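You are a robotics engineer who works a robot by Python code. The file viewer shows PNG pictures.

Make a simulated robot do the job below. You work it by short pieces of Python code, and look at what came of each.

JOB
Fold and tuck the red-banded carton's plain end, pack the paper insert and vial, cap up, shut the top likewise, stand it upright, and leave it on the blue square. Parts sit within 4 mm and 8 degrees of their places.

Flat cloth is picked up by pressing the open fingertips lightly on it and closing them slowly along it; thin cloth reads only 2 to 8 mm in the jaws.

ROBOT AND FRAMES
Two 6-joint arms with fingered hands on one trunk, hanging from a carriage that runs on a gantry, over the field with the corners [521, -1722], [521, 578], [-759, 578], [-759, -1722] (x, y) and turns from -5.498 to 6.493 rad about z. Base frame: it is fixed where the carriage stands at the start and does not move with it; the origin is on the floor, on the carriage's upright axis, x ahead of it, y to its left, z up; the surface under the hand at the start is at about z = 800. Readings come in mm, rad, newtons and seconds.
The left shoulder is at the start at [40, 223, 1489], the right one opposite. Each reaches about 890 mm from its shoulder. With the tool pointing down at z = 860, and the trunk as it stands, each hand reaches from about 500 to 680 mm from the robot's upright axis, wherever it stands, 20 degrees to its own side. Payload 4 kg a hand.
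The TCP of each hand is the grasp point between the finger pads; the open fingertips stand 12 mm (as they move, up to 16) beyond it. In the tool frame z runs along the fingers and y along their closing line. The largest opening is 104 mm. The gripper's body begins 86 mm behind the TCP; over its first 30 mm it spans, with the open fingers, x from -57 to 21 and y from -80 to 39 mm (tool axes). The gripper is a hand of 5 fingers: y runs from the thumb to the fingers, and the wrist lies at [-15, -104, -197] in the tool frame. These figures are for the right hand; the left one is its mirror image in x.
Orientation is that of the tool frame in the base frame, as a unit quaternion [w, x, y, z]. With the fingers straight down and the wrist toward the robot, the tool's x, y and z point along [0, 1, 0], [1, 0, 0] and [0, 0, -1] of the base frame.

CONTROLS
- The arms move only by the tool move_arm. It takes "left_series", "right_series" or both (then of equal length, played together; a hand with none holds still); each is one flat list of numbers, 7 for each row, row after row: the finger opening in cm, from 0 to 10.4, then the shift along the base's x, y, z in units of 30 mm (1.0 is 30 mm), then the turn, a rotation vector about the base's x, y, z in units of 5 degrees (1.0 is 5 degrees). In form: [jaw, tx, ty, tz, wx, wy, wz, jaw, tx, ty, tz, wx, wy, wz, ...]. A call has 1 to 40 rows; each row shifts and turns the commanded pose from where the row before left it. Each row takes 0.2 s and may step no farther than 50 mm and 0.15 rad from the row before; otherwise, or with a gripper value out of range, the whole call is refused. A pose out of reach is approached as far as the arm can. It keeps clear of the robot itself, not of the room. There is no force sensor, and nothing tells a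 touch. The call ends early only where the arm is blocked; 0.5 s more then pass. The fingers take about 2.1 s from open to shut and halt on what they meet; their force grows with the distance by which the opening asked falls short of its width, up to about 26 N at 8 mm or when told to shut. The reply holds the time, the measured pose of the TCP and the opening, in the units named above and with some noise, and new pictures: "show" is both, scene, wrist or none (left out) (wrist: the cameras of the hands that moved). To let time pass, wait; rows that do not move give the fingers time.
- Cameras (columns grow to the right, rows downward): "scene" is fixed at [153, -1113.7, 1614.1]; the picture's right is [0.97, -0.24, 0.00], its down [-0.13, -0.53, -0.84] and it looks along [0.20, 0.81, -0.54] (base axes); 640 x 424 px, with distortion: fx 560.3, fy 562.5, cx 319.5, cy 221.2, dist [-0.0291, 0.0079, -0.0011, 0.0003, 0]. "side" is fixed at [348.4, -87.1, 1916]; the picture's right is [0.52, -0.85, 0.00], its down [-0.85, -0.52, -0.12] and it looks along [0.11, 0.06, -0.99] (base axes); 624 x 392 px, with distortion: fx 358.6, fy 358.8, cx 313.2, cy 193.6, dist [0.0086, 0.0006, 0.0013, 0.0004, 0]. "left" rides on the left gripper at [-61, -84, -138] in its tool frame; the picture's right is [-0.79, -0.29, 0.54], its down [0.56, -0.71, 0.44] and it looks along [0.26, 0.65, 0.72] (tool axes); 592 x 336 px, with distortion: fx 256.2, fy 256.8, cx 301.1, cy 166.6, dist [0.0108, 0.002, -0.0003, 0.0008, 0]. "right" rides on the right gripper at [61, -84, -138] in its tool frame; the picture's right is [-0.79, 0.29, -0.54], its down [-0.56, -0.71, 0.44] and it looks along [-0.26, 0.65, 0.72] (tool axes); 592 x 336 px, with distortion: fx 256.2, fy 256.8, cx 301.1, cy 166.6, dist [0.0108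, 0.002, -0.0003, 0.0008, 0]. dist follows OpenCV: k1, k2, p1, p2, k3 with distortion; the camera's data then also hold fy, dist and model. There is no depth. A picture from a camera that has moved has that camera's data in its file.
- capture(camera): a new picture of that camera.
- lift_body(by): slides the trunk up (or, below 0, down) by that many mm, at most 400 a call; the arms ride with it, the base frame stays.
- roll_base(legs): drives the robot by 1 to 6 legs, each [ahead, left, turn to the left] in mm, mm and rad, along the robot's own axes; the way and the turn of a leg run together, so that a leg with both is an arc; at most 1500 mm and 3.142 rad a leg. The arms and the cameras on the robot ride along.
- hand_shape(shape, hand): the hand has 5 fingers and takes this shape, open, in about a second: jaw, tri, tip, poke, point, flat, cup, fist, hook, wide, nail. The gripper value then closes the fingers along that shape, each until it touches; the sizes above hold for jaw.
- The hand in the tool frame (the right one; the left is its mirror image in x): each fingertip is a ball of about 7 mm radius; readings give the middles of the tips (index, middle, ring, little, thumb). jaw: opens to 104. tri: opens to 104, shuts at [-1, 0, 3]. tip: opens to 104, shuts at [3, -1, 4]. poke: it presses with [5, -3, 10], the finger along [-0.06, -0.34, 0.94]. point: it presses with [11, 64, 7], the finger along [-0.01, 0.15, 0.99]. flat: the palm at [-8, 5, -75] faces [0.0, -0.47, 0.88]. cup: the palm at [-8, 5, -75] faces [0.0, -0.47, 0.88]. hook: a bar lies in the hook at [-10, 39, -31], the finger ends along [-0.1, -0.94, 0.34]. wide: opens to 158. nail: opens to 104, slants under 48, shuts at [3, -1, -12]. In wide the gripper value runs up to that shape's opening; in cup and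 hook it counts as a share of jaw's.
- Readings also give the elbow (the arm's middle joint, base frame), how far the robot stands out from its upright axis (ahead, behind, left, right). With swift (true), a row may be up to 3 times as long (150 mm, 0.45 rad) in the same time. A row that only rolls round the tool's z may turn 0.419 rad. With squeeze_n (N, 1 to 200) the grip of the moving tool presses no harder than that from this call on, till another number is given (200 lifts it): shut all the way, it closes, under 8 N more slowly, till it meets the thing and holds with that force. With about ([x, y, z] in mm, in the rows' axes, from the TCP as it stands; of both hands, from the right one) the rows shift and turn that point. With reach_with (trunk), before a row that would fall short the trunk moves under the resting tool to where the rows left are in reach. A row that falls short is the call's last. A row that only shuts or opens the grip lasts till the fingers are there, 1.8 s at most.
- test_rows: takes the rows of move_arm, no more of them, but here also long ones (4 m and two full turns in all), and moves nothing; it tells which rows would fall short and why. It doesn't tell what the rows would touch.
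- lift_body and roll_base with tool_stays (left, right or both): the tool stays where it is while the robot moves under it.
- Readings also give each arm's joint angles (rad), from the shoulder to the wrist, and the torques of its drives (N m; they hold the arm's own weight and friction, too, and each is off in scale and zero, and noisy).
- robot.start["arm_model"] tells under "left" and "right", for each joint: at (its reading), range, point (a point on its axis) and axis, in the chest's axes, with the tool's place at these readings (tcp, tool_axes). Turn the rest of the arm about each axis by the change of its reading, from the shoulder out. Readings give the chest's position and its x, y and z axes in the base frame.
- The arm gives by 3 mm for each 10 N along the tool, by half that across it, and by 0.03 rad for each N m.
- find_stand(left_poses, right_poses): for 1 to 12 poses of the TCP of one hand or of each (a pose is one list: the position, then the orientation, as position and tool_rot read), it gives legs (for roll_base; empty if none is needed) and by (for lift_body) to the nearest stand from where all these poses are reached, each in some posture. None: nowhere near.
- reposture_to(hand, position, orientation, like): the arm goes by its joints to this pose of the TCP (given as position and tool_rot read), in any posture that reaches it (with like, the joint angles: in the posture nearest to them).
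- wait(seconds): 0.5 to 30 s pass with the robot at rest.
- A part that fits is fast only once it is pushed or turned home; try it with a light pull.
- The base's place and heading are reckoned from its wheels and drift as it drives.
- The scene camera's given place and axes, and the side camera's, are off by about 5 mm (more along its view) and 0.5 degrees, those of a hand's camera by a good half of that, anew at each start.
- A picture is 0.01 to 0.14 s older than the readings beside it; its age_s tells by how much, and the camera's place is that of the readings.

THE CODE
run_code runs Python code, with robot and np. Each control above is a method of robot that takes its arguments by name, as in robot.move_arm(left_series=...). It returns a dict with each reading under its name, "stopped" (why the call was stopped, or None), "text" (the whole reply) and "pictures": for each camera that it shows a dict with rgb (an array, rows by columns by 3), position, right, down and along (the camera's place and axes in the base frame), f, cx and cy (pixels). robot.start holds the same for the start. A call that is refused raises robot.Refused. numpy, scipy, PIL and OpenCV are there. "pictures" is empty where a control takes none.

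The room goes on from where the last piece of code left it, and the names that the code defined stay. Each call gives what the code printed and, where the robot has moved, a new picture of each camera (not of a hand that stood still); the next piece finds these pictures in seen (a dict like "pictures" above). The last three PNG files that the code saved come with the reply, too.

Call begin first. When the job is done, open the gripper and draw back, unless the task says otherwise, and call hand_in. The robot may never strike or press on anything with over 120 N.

Request:
begin()

```text
The code runs in /workdir/runs/start0.
clock: 0.0
left_position: [592.9, 424.9, 1081.5]
left_tool_rot: [0.001, 0.707, 0.707, 0.0]
left_gripper_width: 103.5
left_shape: jaw
left_fingertips: [[-11.5, 58.1, 3.2], [10.6, 59.3, 4.4], [30.9, 58.2, -0.2], [55.0, 54.9, -18.2], [0.0, -58.3, 1.8]]
left_joint angles: [0.389, 0.4, 0.0, 1.503, 0.408, -1.251, -0.028]
left_joint torques: [15.73, 8.62, 0.1, 6.52, -0.76, 0.72, -0.06]
left_elbow: [190.0, 357.7, 1205.9]
right_position: [344.5, -377.0, 1096.8]
right_tool_rot: [0.0, 0.707, 0.707, 0.0]
right_gripper_width: 103.5
right_shape: jaw
right_fingertips: [[12.2, 58.0, 3.4], [-10.4, 59.2, 3.4], [-31.2, 58.7, -0.3], [-54.9, 55.0, -18.0], [0.2, -58.9, 2.5]]
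right_joint angles: [-0.745, 1.152, 0.0, 2.353, 0.216, -0.866, 1.005]
right_joint torques: [2.67, 8.98, 0.08, 4.73, -1.22, 0.5, 0.09]
right_elbow: [-32.2, -536.5, 1368.6]
trunk travel left (down, up): [-662.0, 138.0]
robot x, y, heading: [2.8, -2.0, 0.002]
stands out: [668.0, 111.0, 487.0, 618.0]
chest position: [0.3, 0.1, 1488.7]
chest axes: [[1.0, 0.0, 0.0], [0.0, 1.0, 0.0], [0.0, 0.0, 1.0]]
at 0 s; pictures: scene, right, left, side
```

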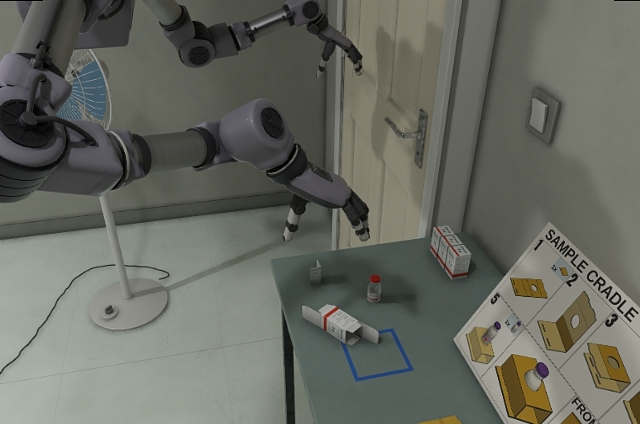

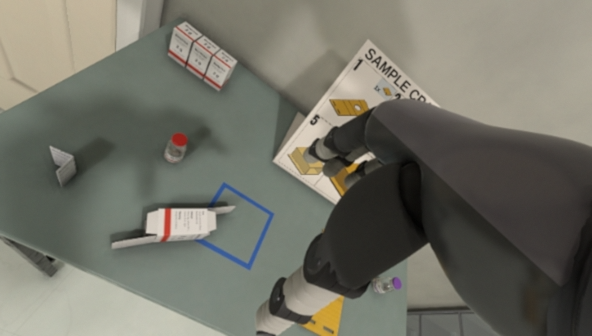

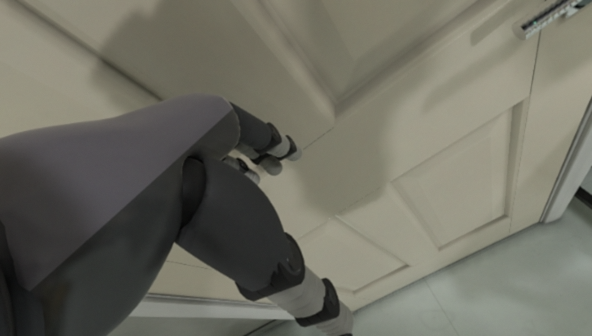

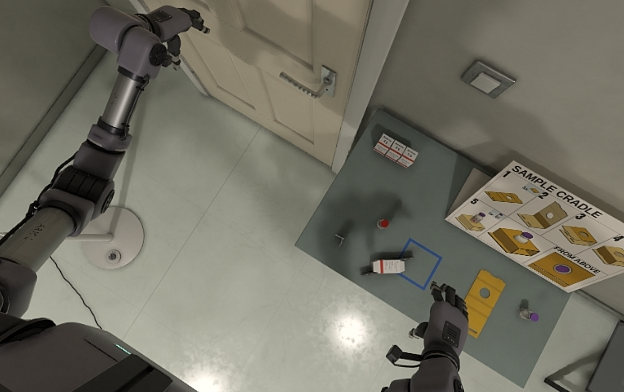

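```python
import numpy as np, cv2, os, json
from PIL import Image
S=robot.start
print(S.keys())
for k,v in S['pictures'].items():
    print(k,{a:(b if a!='rgb' else b.shape) for a,b in v.items()})
print(S['arm_model'])
def crop(p,box,s,name):
    im=p['rgb'] if isinstance(p,dict) else p
    x0,y0,x1,y1=box
    c=im[y0:y1,x0:x1]
    c=cv2.resize(c,None,fx=s,fy=s,interpolation=cv2.INTER_CUBIC)
    Image.fromarray(c).save(name)
crop(S['pictures']['scene'],(260,210,500,424),4,'a.png')
crop(S['pictures']['right'],(20,0,320,280),3,'b.png')
crop(S['pictures']['side'],(290,100,624,392),3,'c.png')
print(os.getcwd(), os.listdir('.'))
```

```text
dict_keys(['stopped', 'text', 'clock', 'left_position', 'left_tool_rot', 'left_gripper_width', 'left_shape', 'left_fingertips', 'left_joint angles', 'left_joint torques', 'left_elbow', 'right_position', 'right_tool_rot', 'right_gripper_width', 'right_shape', 'right_fingertips', 'right_joint angles', 'right_joint torques', 'right_elbow', 'trunk travel left (down, up)', 'robot x, y, heading', 'stands out', 'chest position', 'chest axes', 'pictures', 'arm_model'])
scene {'position': array([  153. , -1113.7,  1614.1]), 'right': array([ 0.9705, -0.2411,  0.    ]), 'down': array([-0.1312, -0.5281, -0.839 ]), 'along': array([ 0.2023,  0.8143, -0.5441]), 'f': 560.3, 'cx': 319.5, 'cy': 221.2, 'fy': 562.5, 'dist': array([-0.0291,  0.0079, -0.0011,  0.0003,  0.    ]), 'model': 'radial', 'age_s': 0.032, 'rgb': (424, 640, 3)}
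right {'position': array([ 259.6, -316.6, 1231.3]), 'right': array([ 0.2899, -0.7881,  0.5429]), 'down': array([-0.706 , -0.5591, -0.4346]), 'along': array([ 0.6461, -0.2574, -0.7186]), 'f': 256.2, 'cx': 301.1, 'cy': 166.6, 'fy': 256.8, 'dist': array([ 0.0108,  0.002 , -0.0003,  0.0008,  0.    ]), 'model': 'radial', 'age_s': 0.03, 'rgb': (336, 592, 3)}
left {'position': array([ 508.1,  363.6, 1218.6]), 'right': array([-0.2896, -0.7896, -0.541 ]), 'down': array([-0.7062,  0.5578, -0.4361]), 'along': array([ 0.6461,  0.2558, -0.7191]), 'f': 256.2, 'cx': 301.1, 'cy': 166.6, 'fy': 256.8, 'dist': array([ 0.0108,  0.002 , -0.0003,  0.0008,  0.    ]), 'model': 'radial', 'age_s': 0.04, 'rgb': (336, 592, 3)}
side {'position': array([ 348.4,  -87.1, 1916. ]), 'right': array([ 0.5219, -0.853 ,  0.    ]), 'down': array([-0.8464, -0.5179, -0.1236]), 'along': array([ 0.1055,  0.0645, -0.9923]), 'f': 358.6, 'cx': 313.2, 'cy': 193.6, 'fy': 358.8, 'dist': array([0.0086, 0.0006, 0.0013, 0.0004, 0.    ]), 'model': 'radial', 'age_s': 0.028, 'rgb': (392, 624, 3)}
{'left': {'at': [0.38938, 0.4002, 0.0, 1.50238, 0.40806, -1.25123, -0.0281], 'range': [[-1.15192, 2.96706], [-0.40143, 2.56563], [0.0, 0.0], [0.03491, 2.51327], [-2.86234, 2.86234], [-2.00713, 2.00713], [-3.00197, 3.00197]], 'point': [[40.0, 152.4, 0.0], [40.0, 223.0, 0.0], [76.1, 263.2, -87.9], [188.3, 357.1, -281.7], [290.6, 371.5, -276.5], [488.0, 439.6, -210.3], [521.2, 439.6, -254.2]], 'axis': [[0.0, -1.0, 0.0], [0.9251, 0.0, 0.3797], [0.0, 0.0, 0.0], [0.1479, -0.921, -0.3604], [-0.9469, -0.0267, -0.3205], [0.0225, -0.9996, 0.0168], [-0.602, -0.0001, 0.7985]], 'slides': [False, False, False, False, False, False, False], 'tcp': [592.5, 424.6, -407.5], 'tool_axes': [[-0.0001, 1.0, 0.0001], [1.0, 0.0001, 0.0002], [0.0002, 0.0001,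 -1.0]]}, 'right': {'at': [-0.74543, 1.15192, 0.0, 2.35235, 0.21625, -0.86638, 1.00444], 'range': [[-1.15192, 2.96706], [-0.40143, 2.56563], [0.0, 0.0], [0.03491, 2.51327], [-2.86234, 2.86234], [-2.00713, 2.00713], [-3.00197, 3.00197]], 'point': [[40.0, -152.3, 0.0], [40.0, -223.0, 0.0], [11.5, -317.3, -30.8], [-32.7, -537.4, -123.3], [47.8, -493.4, -171.0], [240.3, -391.8, -196.2], [273.4, -391.8, -240.1]], 'axis': [[0.0, -1.0, 0.0], [-0.7347, 0.0, 0.6784], [0.0, 0.0, 0.0], [0.6197, -0.4067, 0.6712], [0.7159, 0.6435, -0.271], [0.6743, -0.5363, 0.5076], [0.6017, 0.0005, -0.7987]], 'slides': [False, False, False, False, False, False, False], 'tcp': [344.7, -376.7, -393.4], 'tool_axes': [[-0.0005, 1.0, 0.0002], [1.0, 0.0005, -0.0002], [-0.0002, 0.0002, -1.0]]}}
/workdir/runs/start0 ['now.json', '.link', '.new', 'a.png', '.mark', 'c.png', '.shown', 'printed.txt', 'pics', 'b.png']
at 0 s; pictures: a.png, b.png, c.png
```

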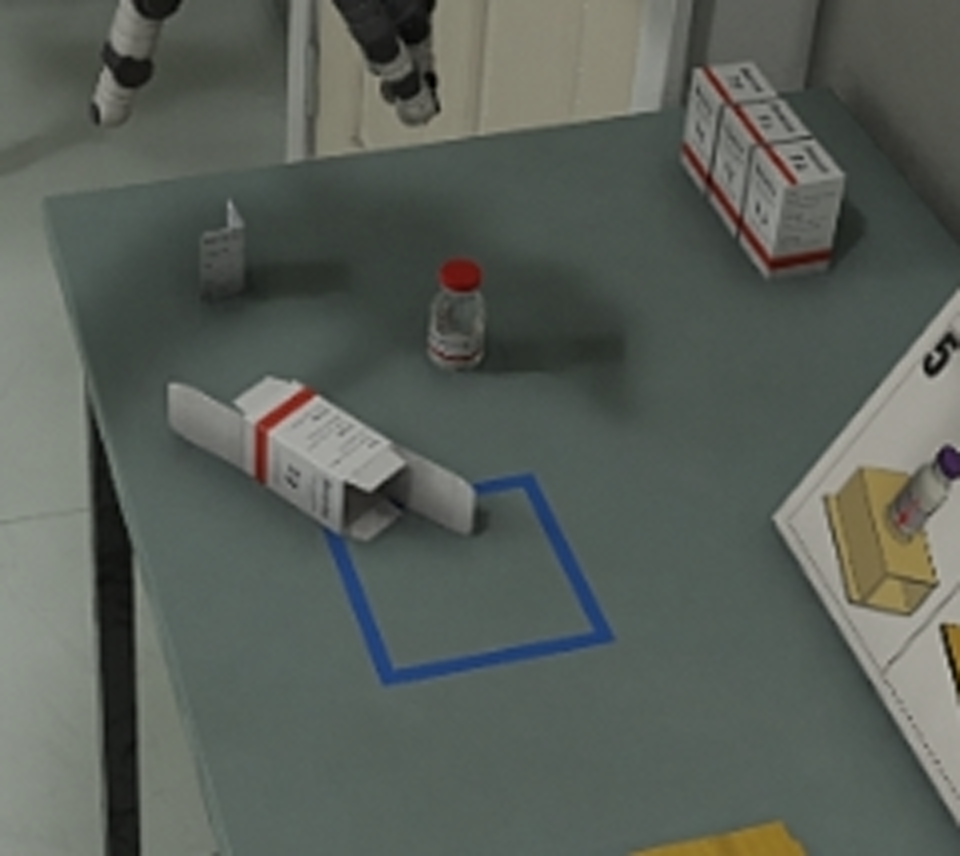

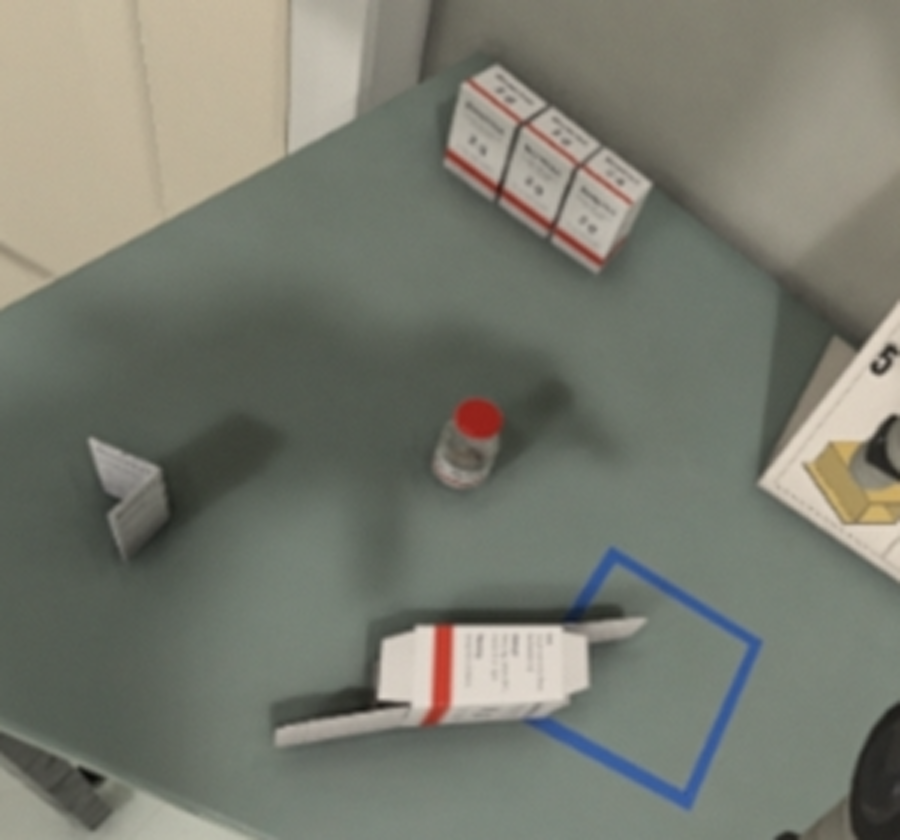

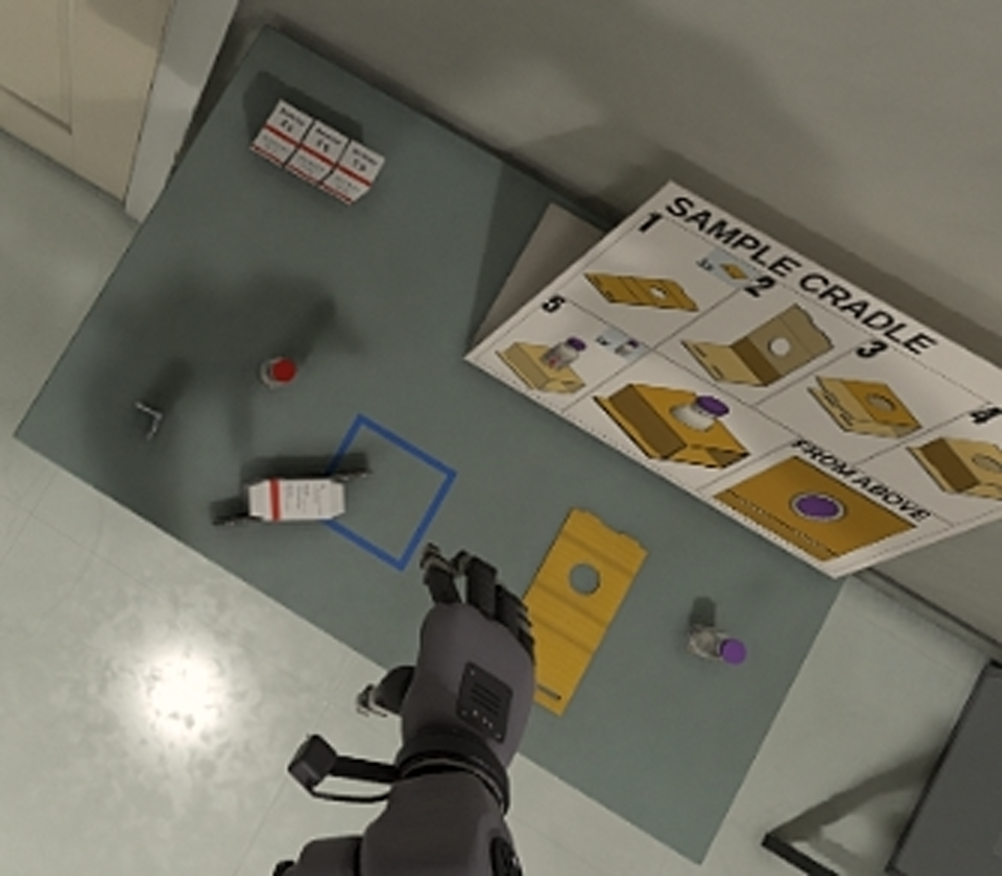

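```python
from scipy.spatial.transform import Rotation as Rot
np.set_printoptions(precision=2,suppress=True,linewidth=160)
def Kd(p):
    return np.array([[p['f'],0,p['cx']],[0,p.get('fy',p['f']),p['cy']],[0,0,1.]]), np.array(p.get('dist',np.zeros(5)),float)
def Rc(p):
    return np.array([p['right'],p['down'],p['along']],float)
def ray(p,uv):
    K,d=Kd(p)
    n=cv2.undistortPoints(np.array([[uv]],float),K,d)[0,0]
    v=Rc(p).T@np.array([n[0],n[1],1.])
    return np.array(p['position'],float),v/np.linalg.norm(v)
def onz(p,uv,z):
    o,v=ray(p,uv); return o+v*(z-o[2])/v[2]
def proj(p,X):
    K,d=Kd(p)
    X=np.atleast_2d(np.array(X,float))
    c=(X-np.array(p['position']))@Rc(p).T
    uv,_=cv2.projectPoints(c,np.zeros(3),np.zeros(3),K,d)
    return uv[:,0]
def tri(*obs):
    A=np.zeros((3,3));b=np.zeros(3)
    rs=[ray(p,uv) for p,uv in obs]
    for o,v in rs:
        M=np.eye(3)-np.outer(v,v);A+=M;b+=M@o
    X=np.linalg.solve(A,b)
    return X,np.array([np.linalg.norm(np.cross(X-o,v)) for o,v in rs])
P0=S['pictures']
def un(box,s,uv): return (box[0]+(uv[0]+.5)/s-.5, box[1]+(uv[1]+.5)/s-.5)
A=lambda u,v:(P0['scene'],un((260,210),4,(u,v)))
B=lambda u,v:(P0['right'],un((20,0),3,(u,v)))
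C=lambda u,v:(P0['side'],un((290,100),3,(u,v)))
for n,o in dict(sq1=(A(532,475),B(612,548),C(360,415)),sq2=(A(614,638),B(762,641),C(456,472)),sq3=(A(385,685),B(690,808),C(403,570)),cap=(A(461,272),B(479,418),C(283,370)),
    tabl=(A(44,198),C(15,435)),tab2=(A(828,88),B(487,52),C(268,25)),ins=(A(230,202),B(91,438),C(135,405)),flapA=(A(170,383),B(276,732),C(213,520)),flapB=(A(474,487),B(646,620),C(370,470)),
    c1=(A(345,481),B(567,702),C(332,520)),c2=(A(388,440),B(563,627),C(332,478))).items():
    print(n,*tri(*o))
print(robot.start['text'])
```

```text
sq1 [ 500.12 -338.83  811.56] [1.85 3.44 3.26]
sq2 [ 500.78 -449.46  811.04] [1.8  2.99 3.56]
sq3 [ 388.95 -450.22  811.86] [2.34 1.5  3.06]
cap [ 491.3  -242.51  867.87] [3.06 5.51 3.71]
tabl [300.3  -48.57 813.59] [2.46 2.46]
tab2 [809.24 -53.26 807.19] [5.5  7.72 4.1 ]
ins [ 390.56 -138.79  856.16] [3.26 6.02 3.5 ]
flapA [ 330.84 -262.24  842.6 ] [3.71 6.22 5.82]
flapB [ 455.44 -370.01  842.82] [1.54 5.9  4.97]
c1 [ 393.75 -357.76  850.46] [1.09 3.44 2.99]
c2 [ 425.15 -336.84  851.09] [3.78 3.76 5.46]
clock: 0.0
left_position: [592.9, 424.9, 1081.5]
left_tool_rot: [0.001, 0.707, 0.707, 0.0]
left_gripper_width: 103.5
left_shape: jaw
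left_fingertips: [[-11.5, 58.1, 3.2], [10.6, 59.3, 4.4], [30.9, 58.2, -0.2], [55.0, 54.9, -18.2], [0.0, -58.3, 1.8]]
left_joint angles: [0.389, 0.4, 0.0, 1.503, 0.408, -1.251, -0.028]
left_joint torques: [15.73, 8.62, 0.1, 6.52, -0.76, 0.72, -0.06]
left_elbow: [190.0, 357.7, 1205.9]
right_position: [344.5, -377.0, 1096.8]
right_tool_rot: [0.0, 0.707, 0.707, 0.0]
right_gripper_width: 103.5
right_shape: jaw
right_fingertips: [[12.2, 58.0, 3.4], [-10.4, 59.2, 3.4], [-31.2, 58.7, -0.3], [-54.9, 55.0, -18.0], [0.2, -58.9, 2.5]]
right_joint angles: [-0.745, 1.152, 0.0, 2.353, 0.216, -0.866, 1.005]
right_joint torques: [2.67, 8.98, 0.08, 4.73, -1.22, 0.5, 0.09]
right_elbow: [-32.2, -536.5, 1368.6]
trunk travel left (down, up): [-662.0, 138.0]
robot x, y, heading: [2.8, -2.0, 0.002]
stands out: [668.0, 111.0, 487.0, 618.0]
chest position: [0.3, 0.1, 1488.7]
chest axes: [[1.0, 0.0, 0.0], [0.0, 1.0, 0.0], [0.0, 0.0, 1.0]]
at 0 s; pictures: none, as the robot has not moved
```

```python
import time
from scipy.optimize import least_squares
AM=S['arm_model']
def q2R(q): return Rot.from_quat([q[1],q[2],q[3],q[0]]).as_matrix()
def R2q(R):
    x,y,z,w=Rot.from_matrix(R).as_quat(); return [float(w),float(x),float(y),float(z)]
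def rv(v): return Rot.from_rotvec(v).as_matrix()
def nrm(v): v=np.array(v,float); return v/np.linalg.norm(v)
def rodr(a,t):
    K=np.array([[0,-a[2],a[1]],[a[2],0,-a[0]],[-a[1],a[0],0]]); return np.eye(3)+np.sin(t)*K+(1-np.cos(t))*K@K
JI=[0,1,3,4,5,6]
def fk(h,q,full=False):
    m=AM[h];R=np.eye(3);t=np.zeros(3);pts=[];axs=[]
    for i in JI:
        a=nrm(m['axis'][i]);p=np.array(m['point'][i])
        pts.append(R@p+t);axs.append(R@a)
        Ri=rodr(a,q[i]-m['at'][i]); ti=p-Ri@p
        t=R@ti+t;R=R@Ri
    P=R@np.array(m['tcp'])+t; RR=R@np.array(m['tool_axes']).T
    return (P,RR,np.array(pts),np.array(axs)) if full else (P,RR)
def ik(h,P,R,q0,chest,Rch=np.eye(3),it=60):
    m=AM[h];lo=np.array(m['range'])[JI,0];hi=np.array(m['range'])[JI,1]
    Pt=Rch.T@(np.array(P)-chest);Rt=Rch.T@R
    q=np.array(q0,float)
    for k in range(it):
        p,r,pts,axs=fk(h,q,True)
        e=np.r_[(Pt-p)/300,Rot.from_matrix(Rt@r.T).as_rotvec()]
        if np.linalg.norm(e)<1e-4:break
        J=np.vstack([np.cross(axs,p-pts).T/300,axs.T])
        dq=J.T@np.linalg.solve(J@J.T+1e-3*np.eye(6),e)
        s=np.abs(dq).max()
        if s>.4:dq*=.4/s
        q[JI]=np.clip(q[JI]+dq,lo,hi)
    marg=np.minimum(q[JI]-lo,hi-q[JI]).min()
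    return q,np.linalg.norm(e),marg
for h in ['left','right']:
    print(fk(h,S[h+'_joint angles']))
print(onz(P0['side'],(113,239),20), onz(P0['scene'],(128,303),20))
print('poster',tri(A(775,517),B(760,483),C(467,357)),tri((P0['scene'],(549,222)),(P0['right'],(367,40)),C(670,182)))
print('yellow',[onz(P0['side'],C(*u)[1],805) for u in [(573,508),(647,548),(560,713)]], 'purple',onz(P0['side'],C(705,640)[1],805),'tabl',onz(P0['side'],C(700,863)[1],805))
```

```text
(array([ 592.49,  424.42, -407.48]), array([[ 0.,  1.,  0.],
       [ 1., -0.,  0.],
       [ 0.,  0., -1.]]))
(array([ 344.95, -376.36, -393.04]), array([[-0.,  1.,  0.],
       [ 1.,  0.,  0.],
       [ 0.,  0., -1.]]))
[-200.14  805.34   20.  ] [-205.85  846.37   20.  ]
poster (array([ 605.89, -400.53,  815.21]), array([2.79, 4.2 , 4.76])) (array([ 756.73, -399.99, 1064.76]), array([3.54, 4.63, 2.7 ]))
yellow [array([ 535.41, -568.11,  805.  ]), array([ 539.41, -649.69,  805.  ]), array([ 353.36, -650.23,  805.  ])] purple [ 490.2  -739.64  805.  ] tabl [ 301.69 -830.05  805.  ]
at 0 s; pictures: none, as the robot has not moved
```

```python
ST={}
def upd(r):
    ST.update({k:v for k,v in r.items() if k!='pictures'}); return r
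upd(S)
r=upd(robot.roll_base(legs=[[-110,-320,0]]))
print(r['text'])
```

```text
clock: 2.5
left_position: [481.7, 106.9, 1081.4]
left_tool_rot: [-0.001, 0.706, 0.708, 0.0]
left_gripper_width: 103.5
left_shape: jaw
left_fingertips: [[-11.5, 58.1, 3.2], [10.6, 59.3, 4.4], [30.9, 58.2, -0.2], [55.0, 54.9, -18.2], [0.0, -58.3, 1.8]]
left_joint angles: [0.389, 0.4, 0.0, 1.503, 0.408, -1.251, -0.028]
left_joint torques: [16.26, 8.26, 0.16, 6.45, -0.83, 0.74, -0.05]
left_elbow: [76.9, 36.4, 1208.2]
right_position: [237.3, -694.2, 1096.4]
right_tool_rot: [0.0, 0.705, 0.709, 0.0]
right_gripper_width: 103.5
right_shape: jaw
right_fingertips: [[12.2, 58.0, 3.4], [-10.4, 59.2, 3.4], [-31.2, 58.7, -0.3], [-54.9, 55.0, -18.0], [0.2, -58.9, 2.5]]
right_joint angles: [-0.745, 1.152, 0.0, 2.353, 0.216, -0.866, 1.005]
right_joint torques: [2.81, 9.16, 0.11, 4.76, -1.23, 0.5, 0.1]
right_elbow: [-141.7, -859.5, 1366.1]
trunk travel left (down, up): [-662.0, 138.0]
robot x, y, heading: [-111.6, -317.4, 0.007]
stands out: [668.0, 111.0, 487.0, 618.0]
chest position: [-109.2, -320.1, 1489.4]
chest axes: [[1.0, 0.004, 0.0], [-0.004, 1.0, -0.0001], [0.0, 0.0001, 1.0]]
at 3 s; pictures: scene, right, left, side
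```

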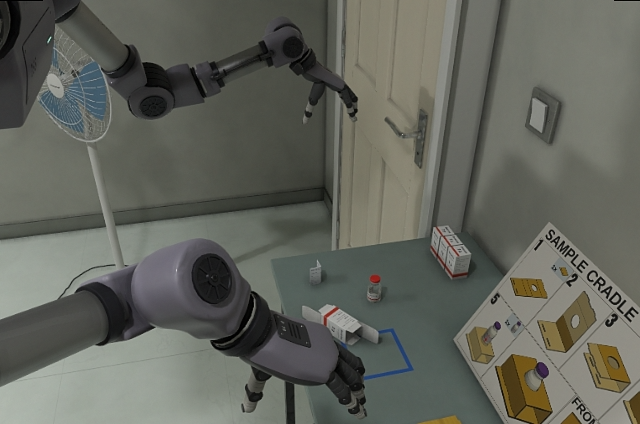

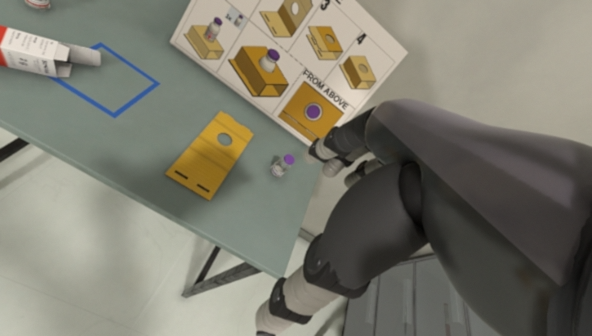

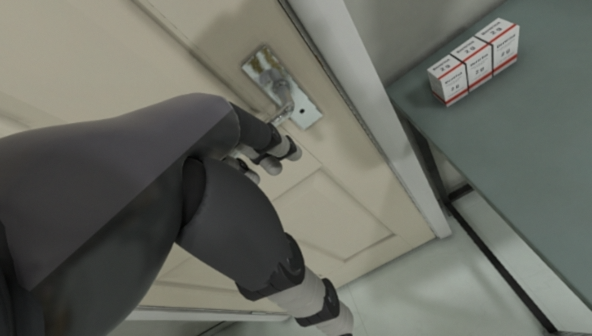

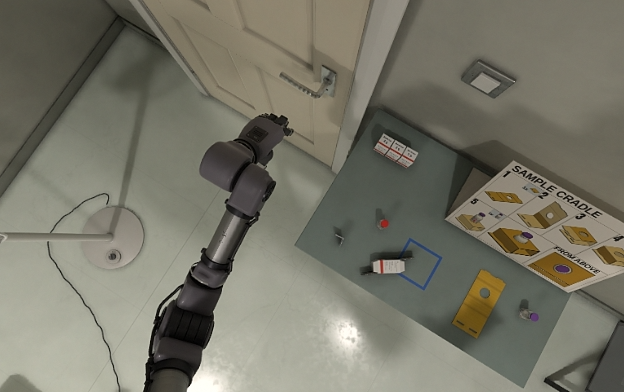

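```python
def pose(h,r=None):
    r=r or ST
    return np.array(r[h+'_position'],float), q2R(r[h+'_tool_rot'])
def chest():
    return np.array(ST['chest position'],float), np.array(ST['chest axes'],float).T
CMD={h:pose(h) for h in ['left','right']}
JAW={'left':10.4,'right':10.4}
def mkrows(P0_,R0_,wps,step,astep):
    rows=[];P,R=P0_,R0_
    for (P1,R1,j) in wps:
        d=np.array(P1,float)-P; w=Rot.from_matrix(R1@R.T).as_rotvec()
        n=int(max(1,np.ceil(np.linalg.norm(d)/step-1e-6),np.ceil(np.linalg.norm(w)/astep-1e-6)))
        for k in range(n): rows.append([j,*(d/n/30),*(np.degrees(w)/n/5)])
        P,R=np.array(P1,float),R1
    return rows
def apply_rows(P,R,rows):
    for r in rows:
        P=P+np.array(r[1:4])*30; R=rv(np.radians(np.array(r[4:7])*5))@R
    return P,R
LAST={}
def run(rowsd,show=None,quiet=False,**kw):
    n=max(len(v) for v in rowsd.values())
    for h in rowsd:
        while len(rowsd[h])<n: rowsd[h].append([rowsd[h][-1][0],0,0,0,0,0,0])
    for i in range(0,n,40):
        a={h+'_series':[float(x) for row in rowsd[h][i:i+40] for x in row] for h in rowsd}
        if show and i+40>=n: a['show']=show
        r=upd(robot.move_arm(**a,**kw))
        LAST['r']=r
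        for h in rowsd:
            CMD[h]=apply_rows(*CMD[h],rowsd[h][i:i+40]); JAW[h]=rowsd[h][i:i+40][-1][0]
        if r['stopped']:
            print('STOPPED',r['stopped']);print(r['text'])
            for h in rowsd: CMD[h]=pose(h)
            raise RuntimeError('stopped')
    if not quiet:
        for h in rowsd: rep(h)
    return r
def rep(h):
    P,R=pose(h)
    print(h,'P',P,'err',P-CMD[h][0],'rot err deg',np.degrees(Rot.from_matrix(R@CMD[h][1].T).as_rotvec()),'w',ST[h+'_gripper_width'],'q',ST[h+'_joint angles'])
def path(h,wps,step=30,astep=.1,**kw):
    wps=[(CMD[h][0] if w[0] is None else w[0], CMD[h][1] if w[1] is None else w[1], (w[2] if len(w)>2 and w[2] is not None else JAW[h])) for w in wps]
    return run({h:mkrows(*CMD[h],wps,step,astep)},**kw)
def go(h,P=None,R=None,j=None,**kw): return path(h,[(P,R,j)],**kw)
def rel(h,d,**kw): return go(h,CMD[h][0]+np.array(d,float),**kw)
def grip(h,j,n=1,**kw): return run({h:[[j,0,0,0,0,0,0] for _ in range(n)]},**kw)
def cap(c):
    r=robot.capture(camera=c); upd(r); return r['pictures'][c]
def save(p,name,s=2,box=None):
    im=p['rgb'] if isinstance(p,dict) else p
    crop(im,box or (0,0,im.shape[1],im.shape[0]),s,name)
def mosaic(ims,name,cols=2,s=1):
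    ims=[(i['rgb'] if isinstance(i,dict) else i) for i in ims]
    H=max(i.shape[0] for i in ims);W=max(i.shape[1] for i in ims)
    rows=(len(ims)+cols-1)//cols
    M=np.zeros((rows*H,cols*W,3),np.uint8)
    for k,i in enumerate(ims): M[k//cols*H:k//cols*H+i.shape[0],k%cols*W:k%cols*W+i.shape[1]]=i
    if s!=1: M=cv2.resize(M,None,fx=s,fy=s,interpolation=cv2.INTER_CUBIC)
    Image.fromarray(M).save(name)
def Rzy(z,y):
    z=nrm(z);y=np.array(y,float);y=nrm(y-z*(y@z));return np.array([np.cross(y,z),y,z]).T
ims=[];ims2=[]
for sh,js in [('tri',[10.4,3.8,0]),('tip',[10.4,3.0,0]),('poke',[10.4,0]),('point',[10.4])]:
    r=upd(robot.hand_shape(shape=sh,hand='right'))
    for j in js:
        grip('right',j,n=2,quiet=True)
        print(sh,j,ST['right_gripper_width'],ST['right_fingertips'])
        ims.append(cap('scene')['rgb'][240:424,180:420]); ims2.append(cap('right')['rgb'][60:336,150:500])
mosaic(ims,'a.png',3,2);mosaic(ims2,'b.png',3,1.3)
print(robot.capture(camera='right').keys())
```

```text
tri 10.4 103.9 [[12.2, 58.0, 3.4], [-10.4, 59.2, 3.4], [-26.5, -6.9, -56.0], [-41.8, -10.5, -62.1], [0.2, -60.2, 1.8]]
tri 3.8 37.1 [[7.8, 25.6, 4.4], [-9.8, 26.5, 4.2], [-26.5, -6.9, -56.0], [-42.3, -10.0, -60.8], [-0.3, -26.7, 2.3]]
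tri 0 0.0 [[5.8, 2.6, 4.8], [-9.7, 0.1, 1.9], [-26.4, -6.6, -57.6], [-42.4, -9.9, -63.1], [0.6, -3.8, 2.0]]
tip 10.4 99.1 [[10.9, 57.2, 3.2], [-10.6, -4.3, -47.0], [-25.4, -6.7, -55.3], [-41.8, -10.8, -62.7], [0.7, -60.1, 2.1]]
tip 3.0 29.0 [[7.4, 20.0, 4.1], [-10.6, -4.3, -47.0], [-25.3, -7.0, -56.6], [-41.8, -10.8, -62.7], [0.1, -21.5, 2.7]]
tip 0 0.0 [[5.0, -6.6, -1.6], [-10.0, -3.2, -50.4], [-25.9, -6.1, -58.4], [-42.1, -10.3, -64.5], [-4.3, 5.3, -0.9]]
poke 10.4 0.0 [[5.3, -1.0, 3.2], [-10.0, -4.6, -47.6], [-25.3, -6.8, -54.9], [-42.2, -10.1, -61.0], [6.1, -3.5, -41.2]]
poke 0 0.0 [[5.5, 0.8, 3.3], [-10.0, -4.6, -47.6], [-25.3, -6.8, -54.9], [-42.2, -10.1, -61.0], [6.1, -3.5, -41.2]]
point 10.4 0.0 [[10.7, 60.7, 2.4], [-10.1, -7.5, -58.6], [-25.6, -9.6, -63.4], [-41.1, -11.6, -67.5], [17.3, 30.8, -27.1]]
dict_keys(['stopped', 'text', 'taken', 'pictures'])
at 19 s; pictures: scene, right, side, a.png, b.png
```

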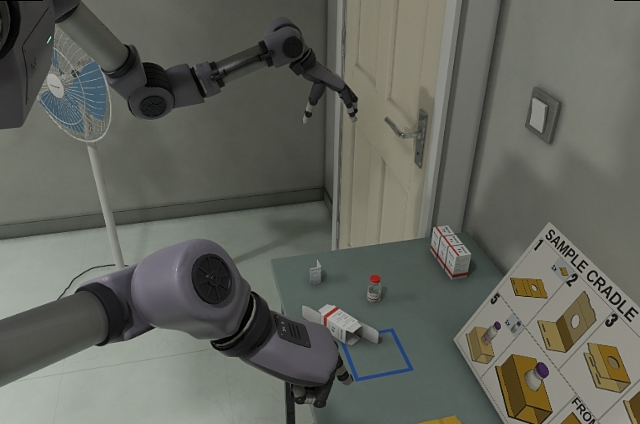

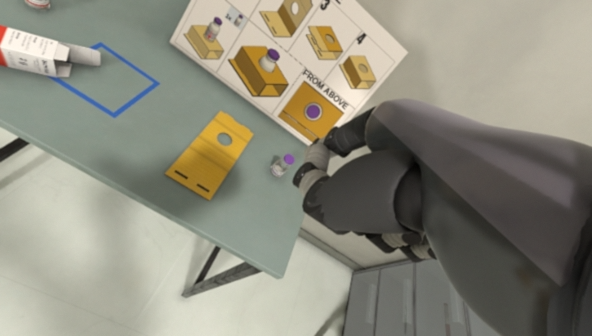

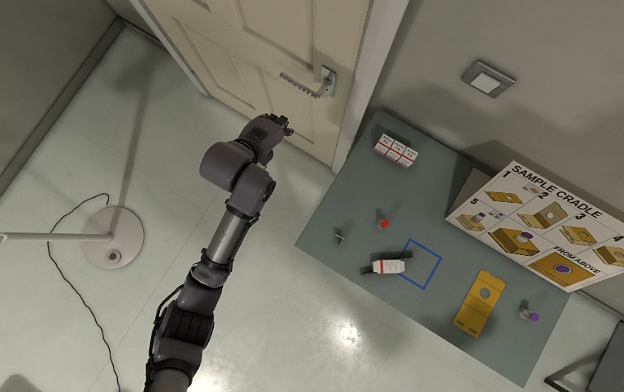

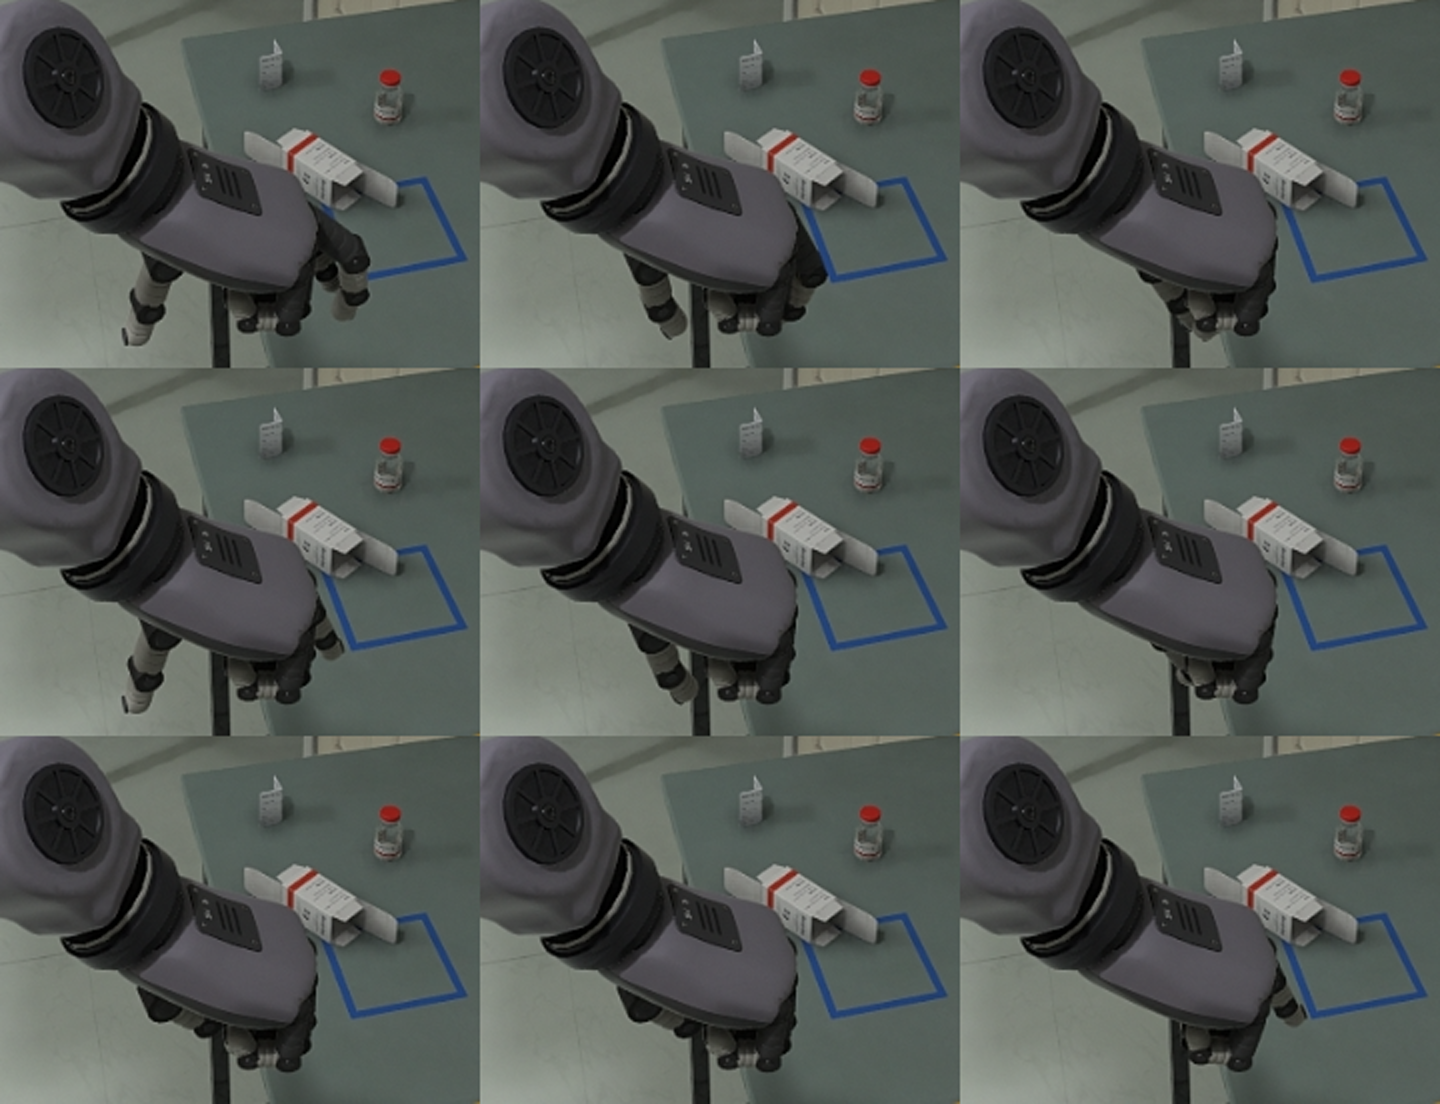

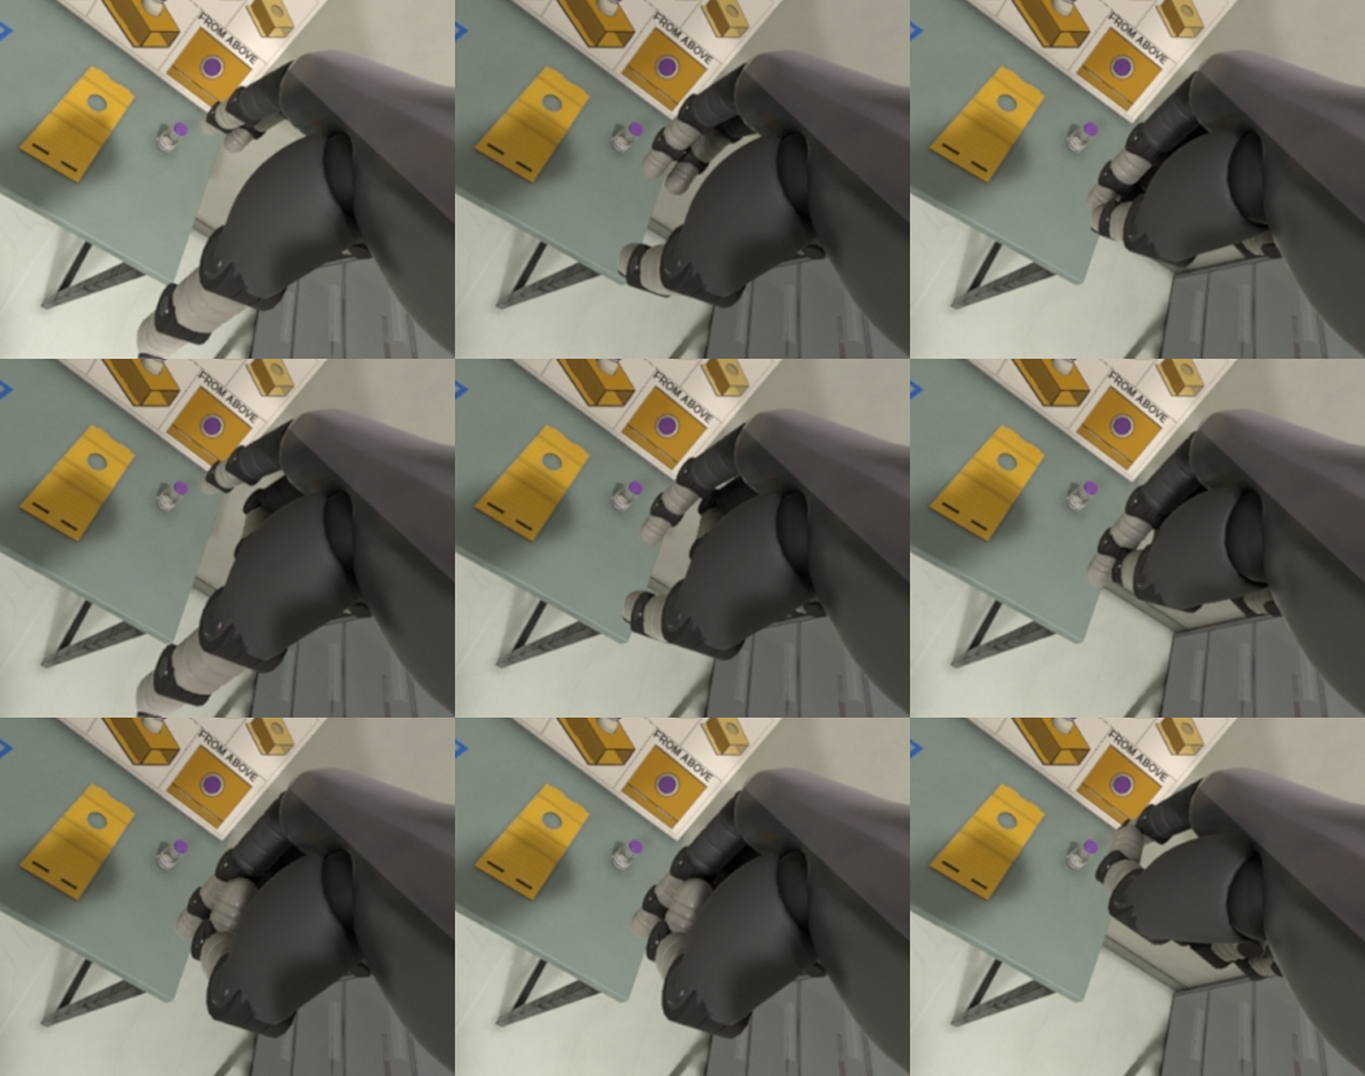

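```python
upd(robot.hand_shape(shape='tri',hand='right')); grip('right',10.4,quiet=True)
upd(robot.hand_shape(shape='tip',hand='left'))
def Rdown(yaw,tiltx=0,tilty=0):
    R0=np.array([[0,1,0],[1,0,0],[0,0,-1.]])
    return rv([0,0,np.radians(yaw)])@R0@rv([np.radians(tiltx),0,0])@rv([0,np.radians(tilty),0])
def chk(h,poses,dz=0,dxy=(0,0),q0=None,verbose=True):
    c,Rch=chest(); c=c+[dxy[0],dxy[1],dz]
    q=np.array(ST[h+'_joint angles'] if q0 is None else q0,float)
    out=[]
    P,R=fk(h,q);P=Rch@P+c;R=Rch@R
    for (P1,R1) in poses:
        w=Rot.from_matrix(R1@R.T).as_rotvec();d=np.array(P1)-P
        n=int(max(1,np.linalg.norm(w)/.15,np.linalg.norm(d)/40));me=0;mm=9
        for k in range(1,n+1):
            q,e,m=ik(h,P+d*k/n,rv(w*k/n)@R,q,c,Rch);me=max(me,e);mm=min(mm,m)
        P,R=np.array(P1,float),R1
        out.append((q.copy(),e,m,me,mm))
        if verbose: print('  ',np.array(P1).round(0),q.round(2),'e %.3f m %.2f | path e %.3f m %.2f'%(e,m,me,mm))
    return out
T=np.array([395,-315,825.])
def viewpose(h,T,R,off=(100,7,80)):
    o=np.array(off,float)
    if h=='left':o[0]*=-1
    return (T-R@o,R)
VR=[viewpose('right',T,Rdown(y)) for y in [-30,0,35,70]]
VL=[viewpose('left',T,Rdown(y),(100,7,100)) for y in [20,0,-35,-70]]
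for dz in [0,-150]:
    print(dz);chk('right',VR,dz);chk('left',VL,dz)
```

```text
0
   [ 339. -398.  905.] [-0.06 -0.4   0.    1.29 -1.11 -0.82  0.96] e 0.291 m 0.00 | path e 0.291 m 0.00
   [ 388. -415.  905.] [ 0.06 -0.4   0.    1.33 -0.49 -0.77  0.14] e 0.000 m 0.00 | path e 0.206 m 0.00
   [ 447. -401.  905.] [ 0.32 -0.26  0.    1.15  0.12 -0.93 -0.64] e 0.000 m 0.14 | path e 0.000 m 0.03
   [ 487. -356.  905.] [ 0.86 -0.2   0.    0.28  0.56 -0.9  -1.38] e 0.005 m 0.20 | path e 0.005 m 0.16
   [ 354. -223.  925.] [-0.05 -0.4   0.    1.41 -0.87 -0.81  0.59] e 0.229 m 0.00 | path e 0.229 m 0.00
   [ 388. -215.  925.] [ 0.05 -0.4   0.    1.42 -0.45 -0.84  0.08] e 0.012 m 0.00 | path e 0.130 m 0.00
   [ 447. -229.  925.] [ 0.3  -0.25  0.    1.23  0.13 -1.01 -0.64] e 0.000 m 0.15 | path e 0.000 m 0.03
   [ 487. -274.  925.] [ 0.72 -0.21  0.    0.61  0.47 -1.08 -1.28] e 0.000 m 0.19 | path e 0.000 m 0.16
-150
   [ 339. -398.  905.] [-0.06 -0.4   0.    1.81 -1.17 -1.05  0.39] e 0.867 m 0.00 | path e 0.867 m 0.00
   [ 388. -415.  905.] [ 0.08 -0.4   0.    1.79 -0.54 -1.2  -0.13] e 0.373 m 0.00 | path e 0.721 m 0.00
   [ 447. -401.  905.] [ 0.32 -0.36  0.    1.6   0.   -1.38 -0.59] e 0.000 m 0.05 | path e 0.258 m 0.00
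   [ 487. -356.  905.] [ 0.62 -0.28  0.    1.19  0.34 -1.51 -1.06] e 0.000 m 0.12 | path e 0.000 m 0.07
   [ 354. -223.  925.] [ 0.01 -0.4   0.    1.88 -0.94 -1.14  0.12] e 0.732 m 0.00 | path e 0.732 m 0.00
   [ 388. -215.  925.] [ 0.11 -0.4   0.    1.84 -0.53 -1.26 -0.16] e 0.370 m 0.00 | path e 0.555 m 0.00
   [ 447. -229.  925.] [ 0.34 -0.35  0.    1.64  0.01 -1.45 -0.59] e 0.000 m 0.05 | path e 0.251 m 0.00
   [ 487. -274.  925.] [ 0.63 -0.27  0.    1.25  0.35 -1.57 -1.04] e 0.000 m 0.13 | path e 0.000 m 0.08
at 21 s; pictures: scene, right, left, side
```

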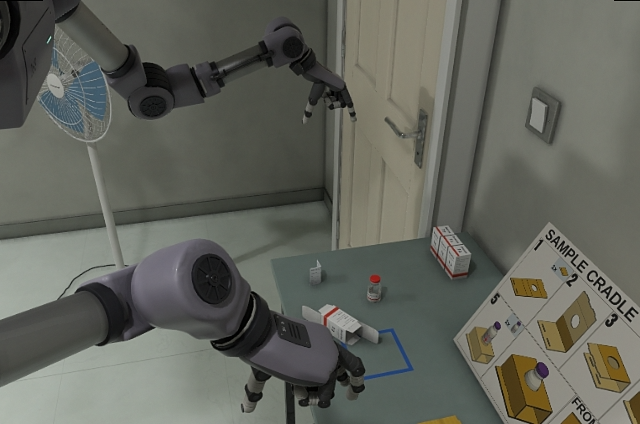

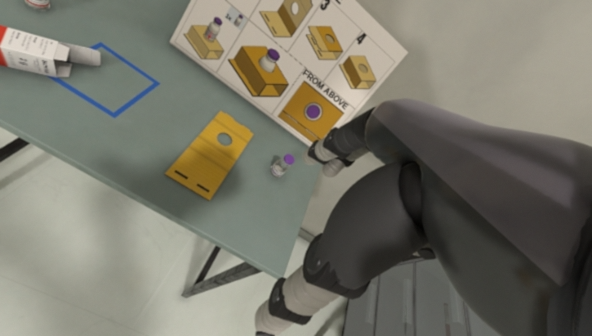

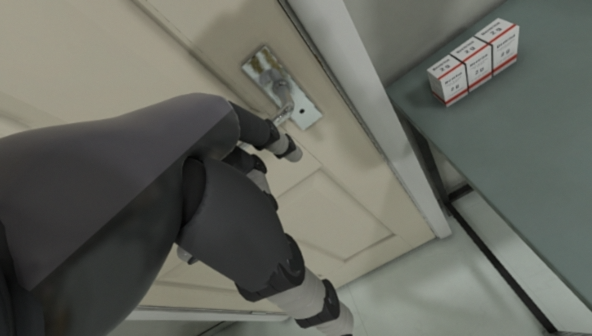

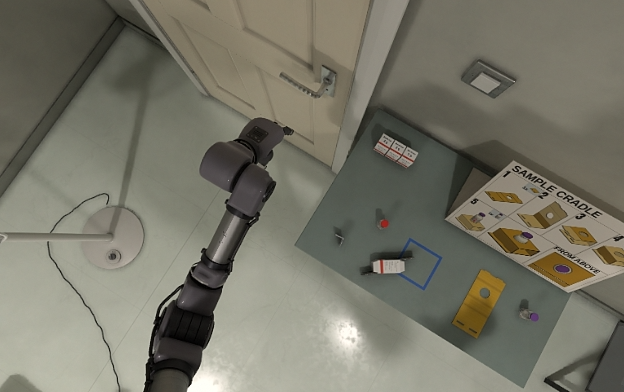

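```python
VIEWS=[]
def snap(h,tag=''):
    p=cap(h); p['tcp']=pose(h); p['cmd']=CMD[h]; p['h']=h; p['tag']=tag; VIEWS.append(p); return p
VR=[(np.array([380,-520,1020.]),Rdown(10)),(np.array([400,-430,910.]),Rdown(8)),(np.array([447,-401,905.]),Rdown(35)),(np.array([475,-380,915.]),Rdown(62)),(np.array([430,-400,960.]),Rdown(40,0,-25)),(np.array([450,-480,930.]),Rdown(30,0,20))]
o=chk('right',VR)
```

```text
[ 380. -520. 1020.] [ 0.05 -0.18  0.    1.86 -0.05 -1.27 -0.22] e 0.000 m 0.22 | path e 0.000 m 0.19
   [ 400. -430.  910.] [ 0.09 -0.34  0.    1.37 -0.28 -0.83 -0.09] e 0.000 m 0.06 | path e 0.000 m 0.06
   [ 447. -401.  905.] [ 0.32 -0.26  0.    1.15  0.13 -0.93 -0.64] e 0.000 m 0.14 | path e 0.000 m 0.09
   [ 475. -380.  915.] [ 0.58 -0.2   0.    0.83  0.41 -1.08 -1.13] e 0.000 m 0.20 | path e 0.000 m 0.17
   [ 430. -400.  960.] [ 0.11 -0.4   0.    1.42 -0.35 -0.79 -0.82] e 0.152 m 0.00 | path e 0.152 m 0.00
   [ 450. -480.  930.] [ 0.4   0.02  0.    1.15  0.65 -1.16 -0.55] e 0.000 m 0.42 | path e 0.000 m 0.03
at 21 s; pictures: none, as the robot has not moved
```

```python
VR[4]=(np.array([470,-420,960.]),Rdown(50,0,-15))
chk('right',VR,verbose=False)
for P,R in VR:
    go('right',P,R); snap('right')
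mosaic(VIEWS[-6:],'a.png',2,1.3)
```

```text
right P [ 380.4 -517.7 1018.1] err [ 0.4  2.3 -1.9] rot err deg [-0.18  0.15 -0.02] w 103.0 q [0.051, -0.18, 0.0, 1.854, -0.051, -1.272, -0.223]
right P [ 381.8 -511.1 1008. ] err [-18.2 -81.1  98. ] rot err deg [-0.16 -0.01  1.98] w 103.0 q [0.047, -0.201, 0.0, 1.817, -0.07, -1.23, -0.227]
right P [ 428.4 -482.5 1003.1] err [-18.6 -81.5  98.1] rot err deg [-0.26  0.    1.77] w 103.0 q [0.244, -0.119, 0.0, 1.613, 0.258, -1.333, -0.635]
right P [ 455.3 -460.9 1013.4] err [-19.7 -80.9  98.4] rot err deg [-0.28 -0.17  1.54] w 103.0 q [0.447, -0.075, 0.0, 1.384, 0.49, -1.508, -1.035]
right P [ 451.4 -502.  1059.2] err [-18.6 -82.   99.2] rot err deg [-0.09  0.2   1.83] w 103.0 q [0.286, -0.119, 0.0, 1.723, 0.237, -1.417, -0.953]
right P [ 431.4 -562.6 1028.8] err [-18.6 -82.6  98.8] rot err deg [ 0.2  -0.49  1.83] w 103.0 q [0.333, 0.246, 0.0, 1.518, 0.84, -1.422, -0.405]
at 30 s; pictures: scene, right, side, a.png
```

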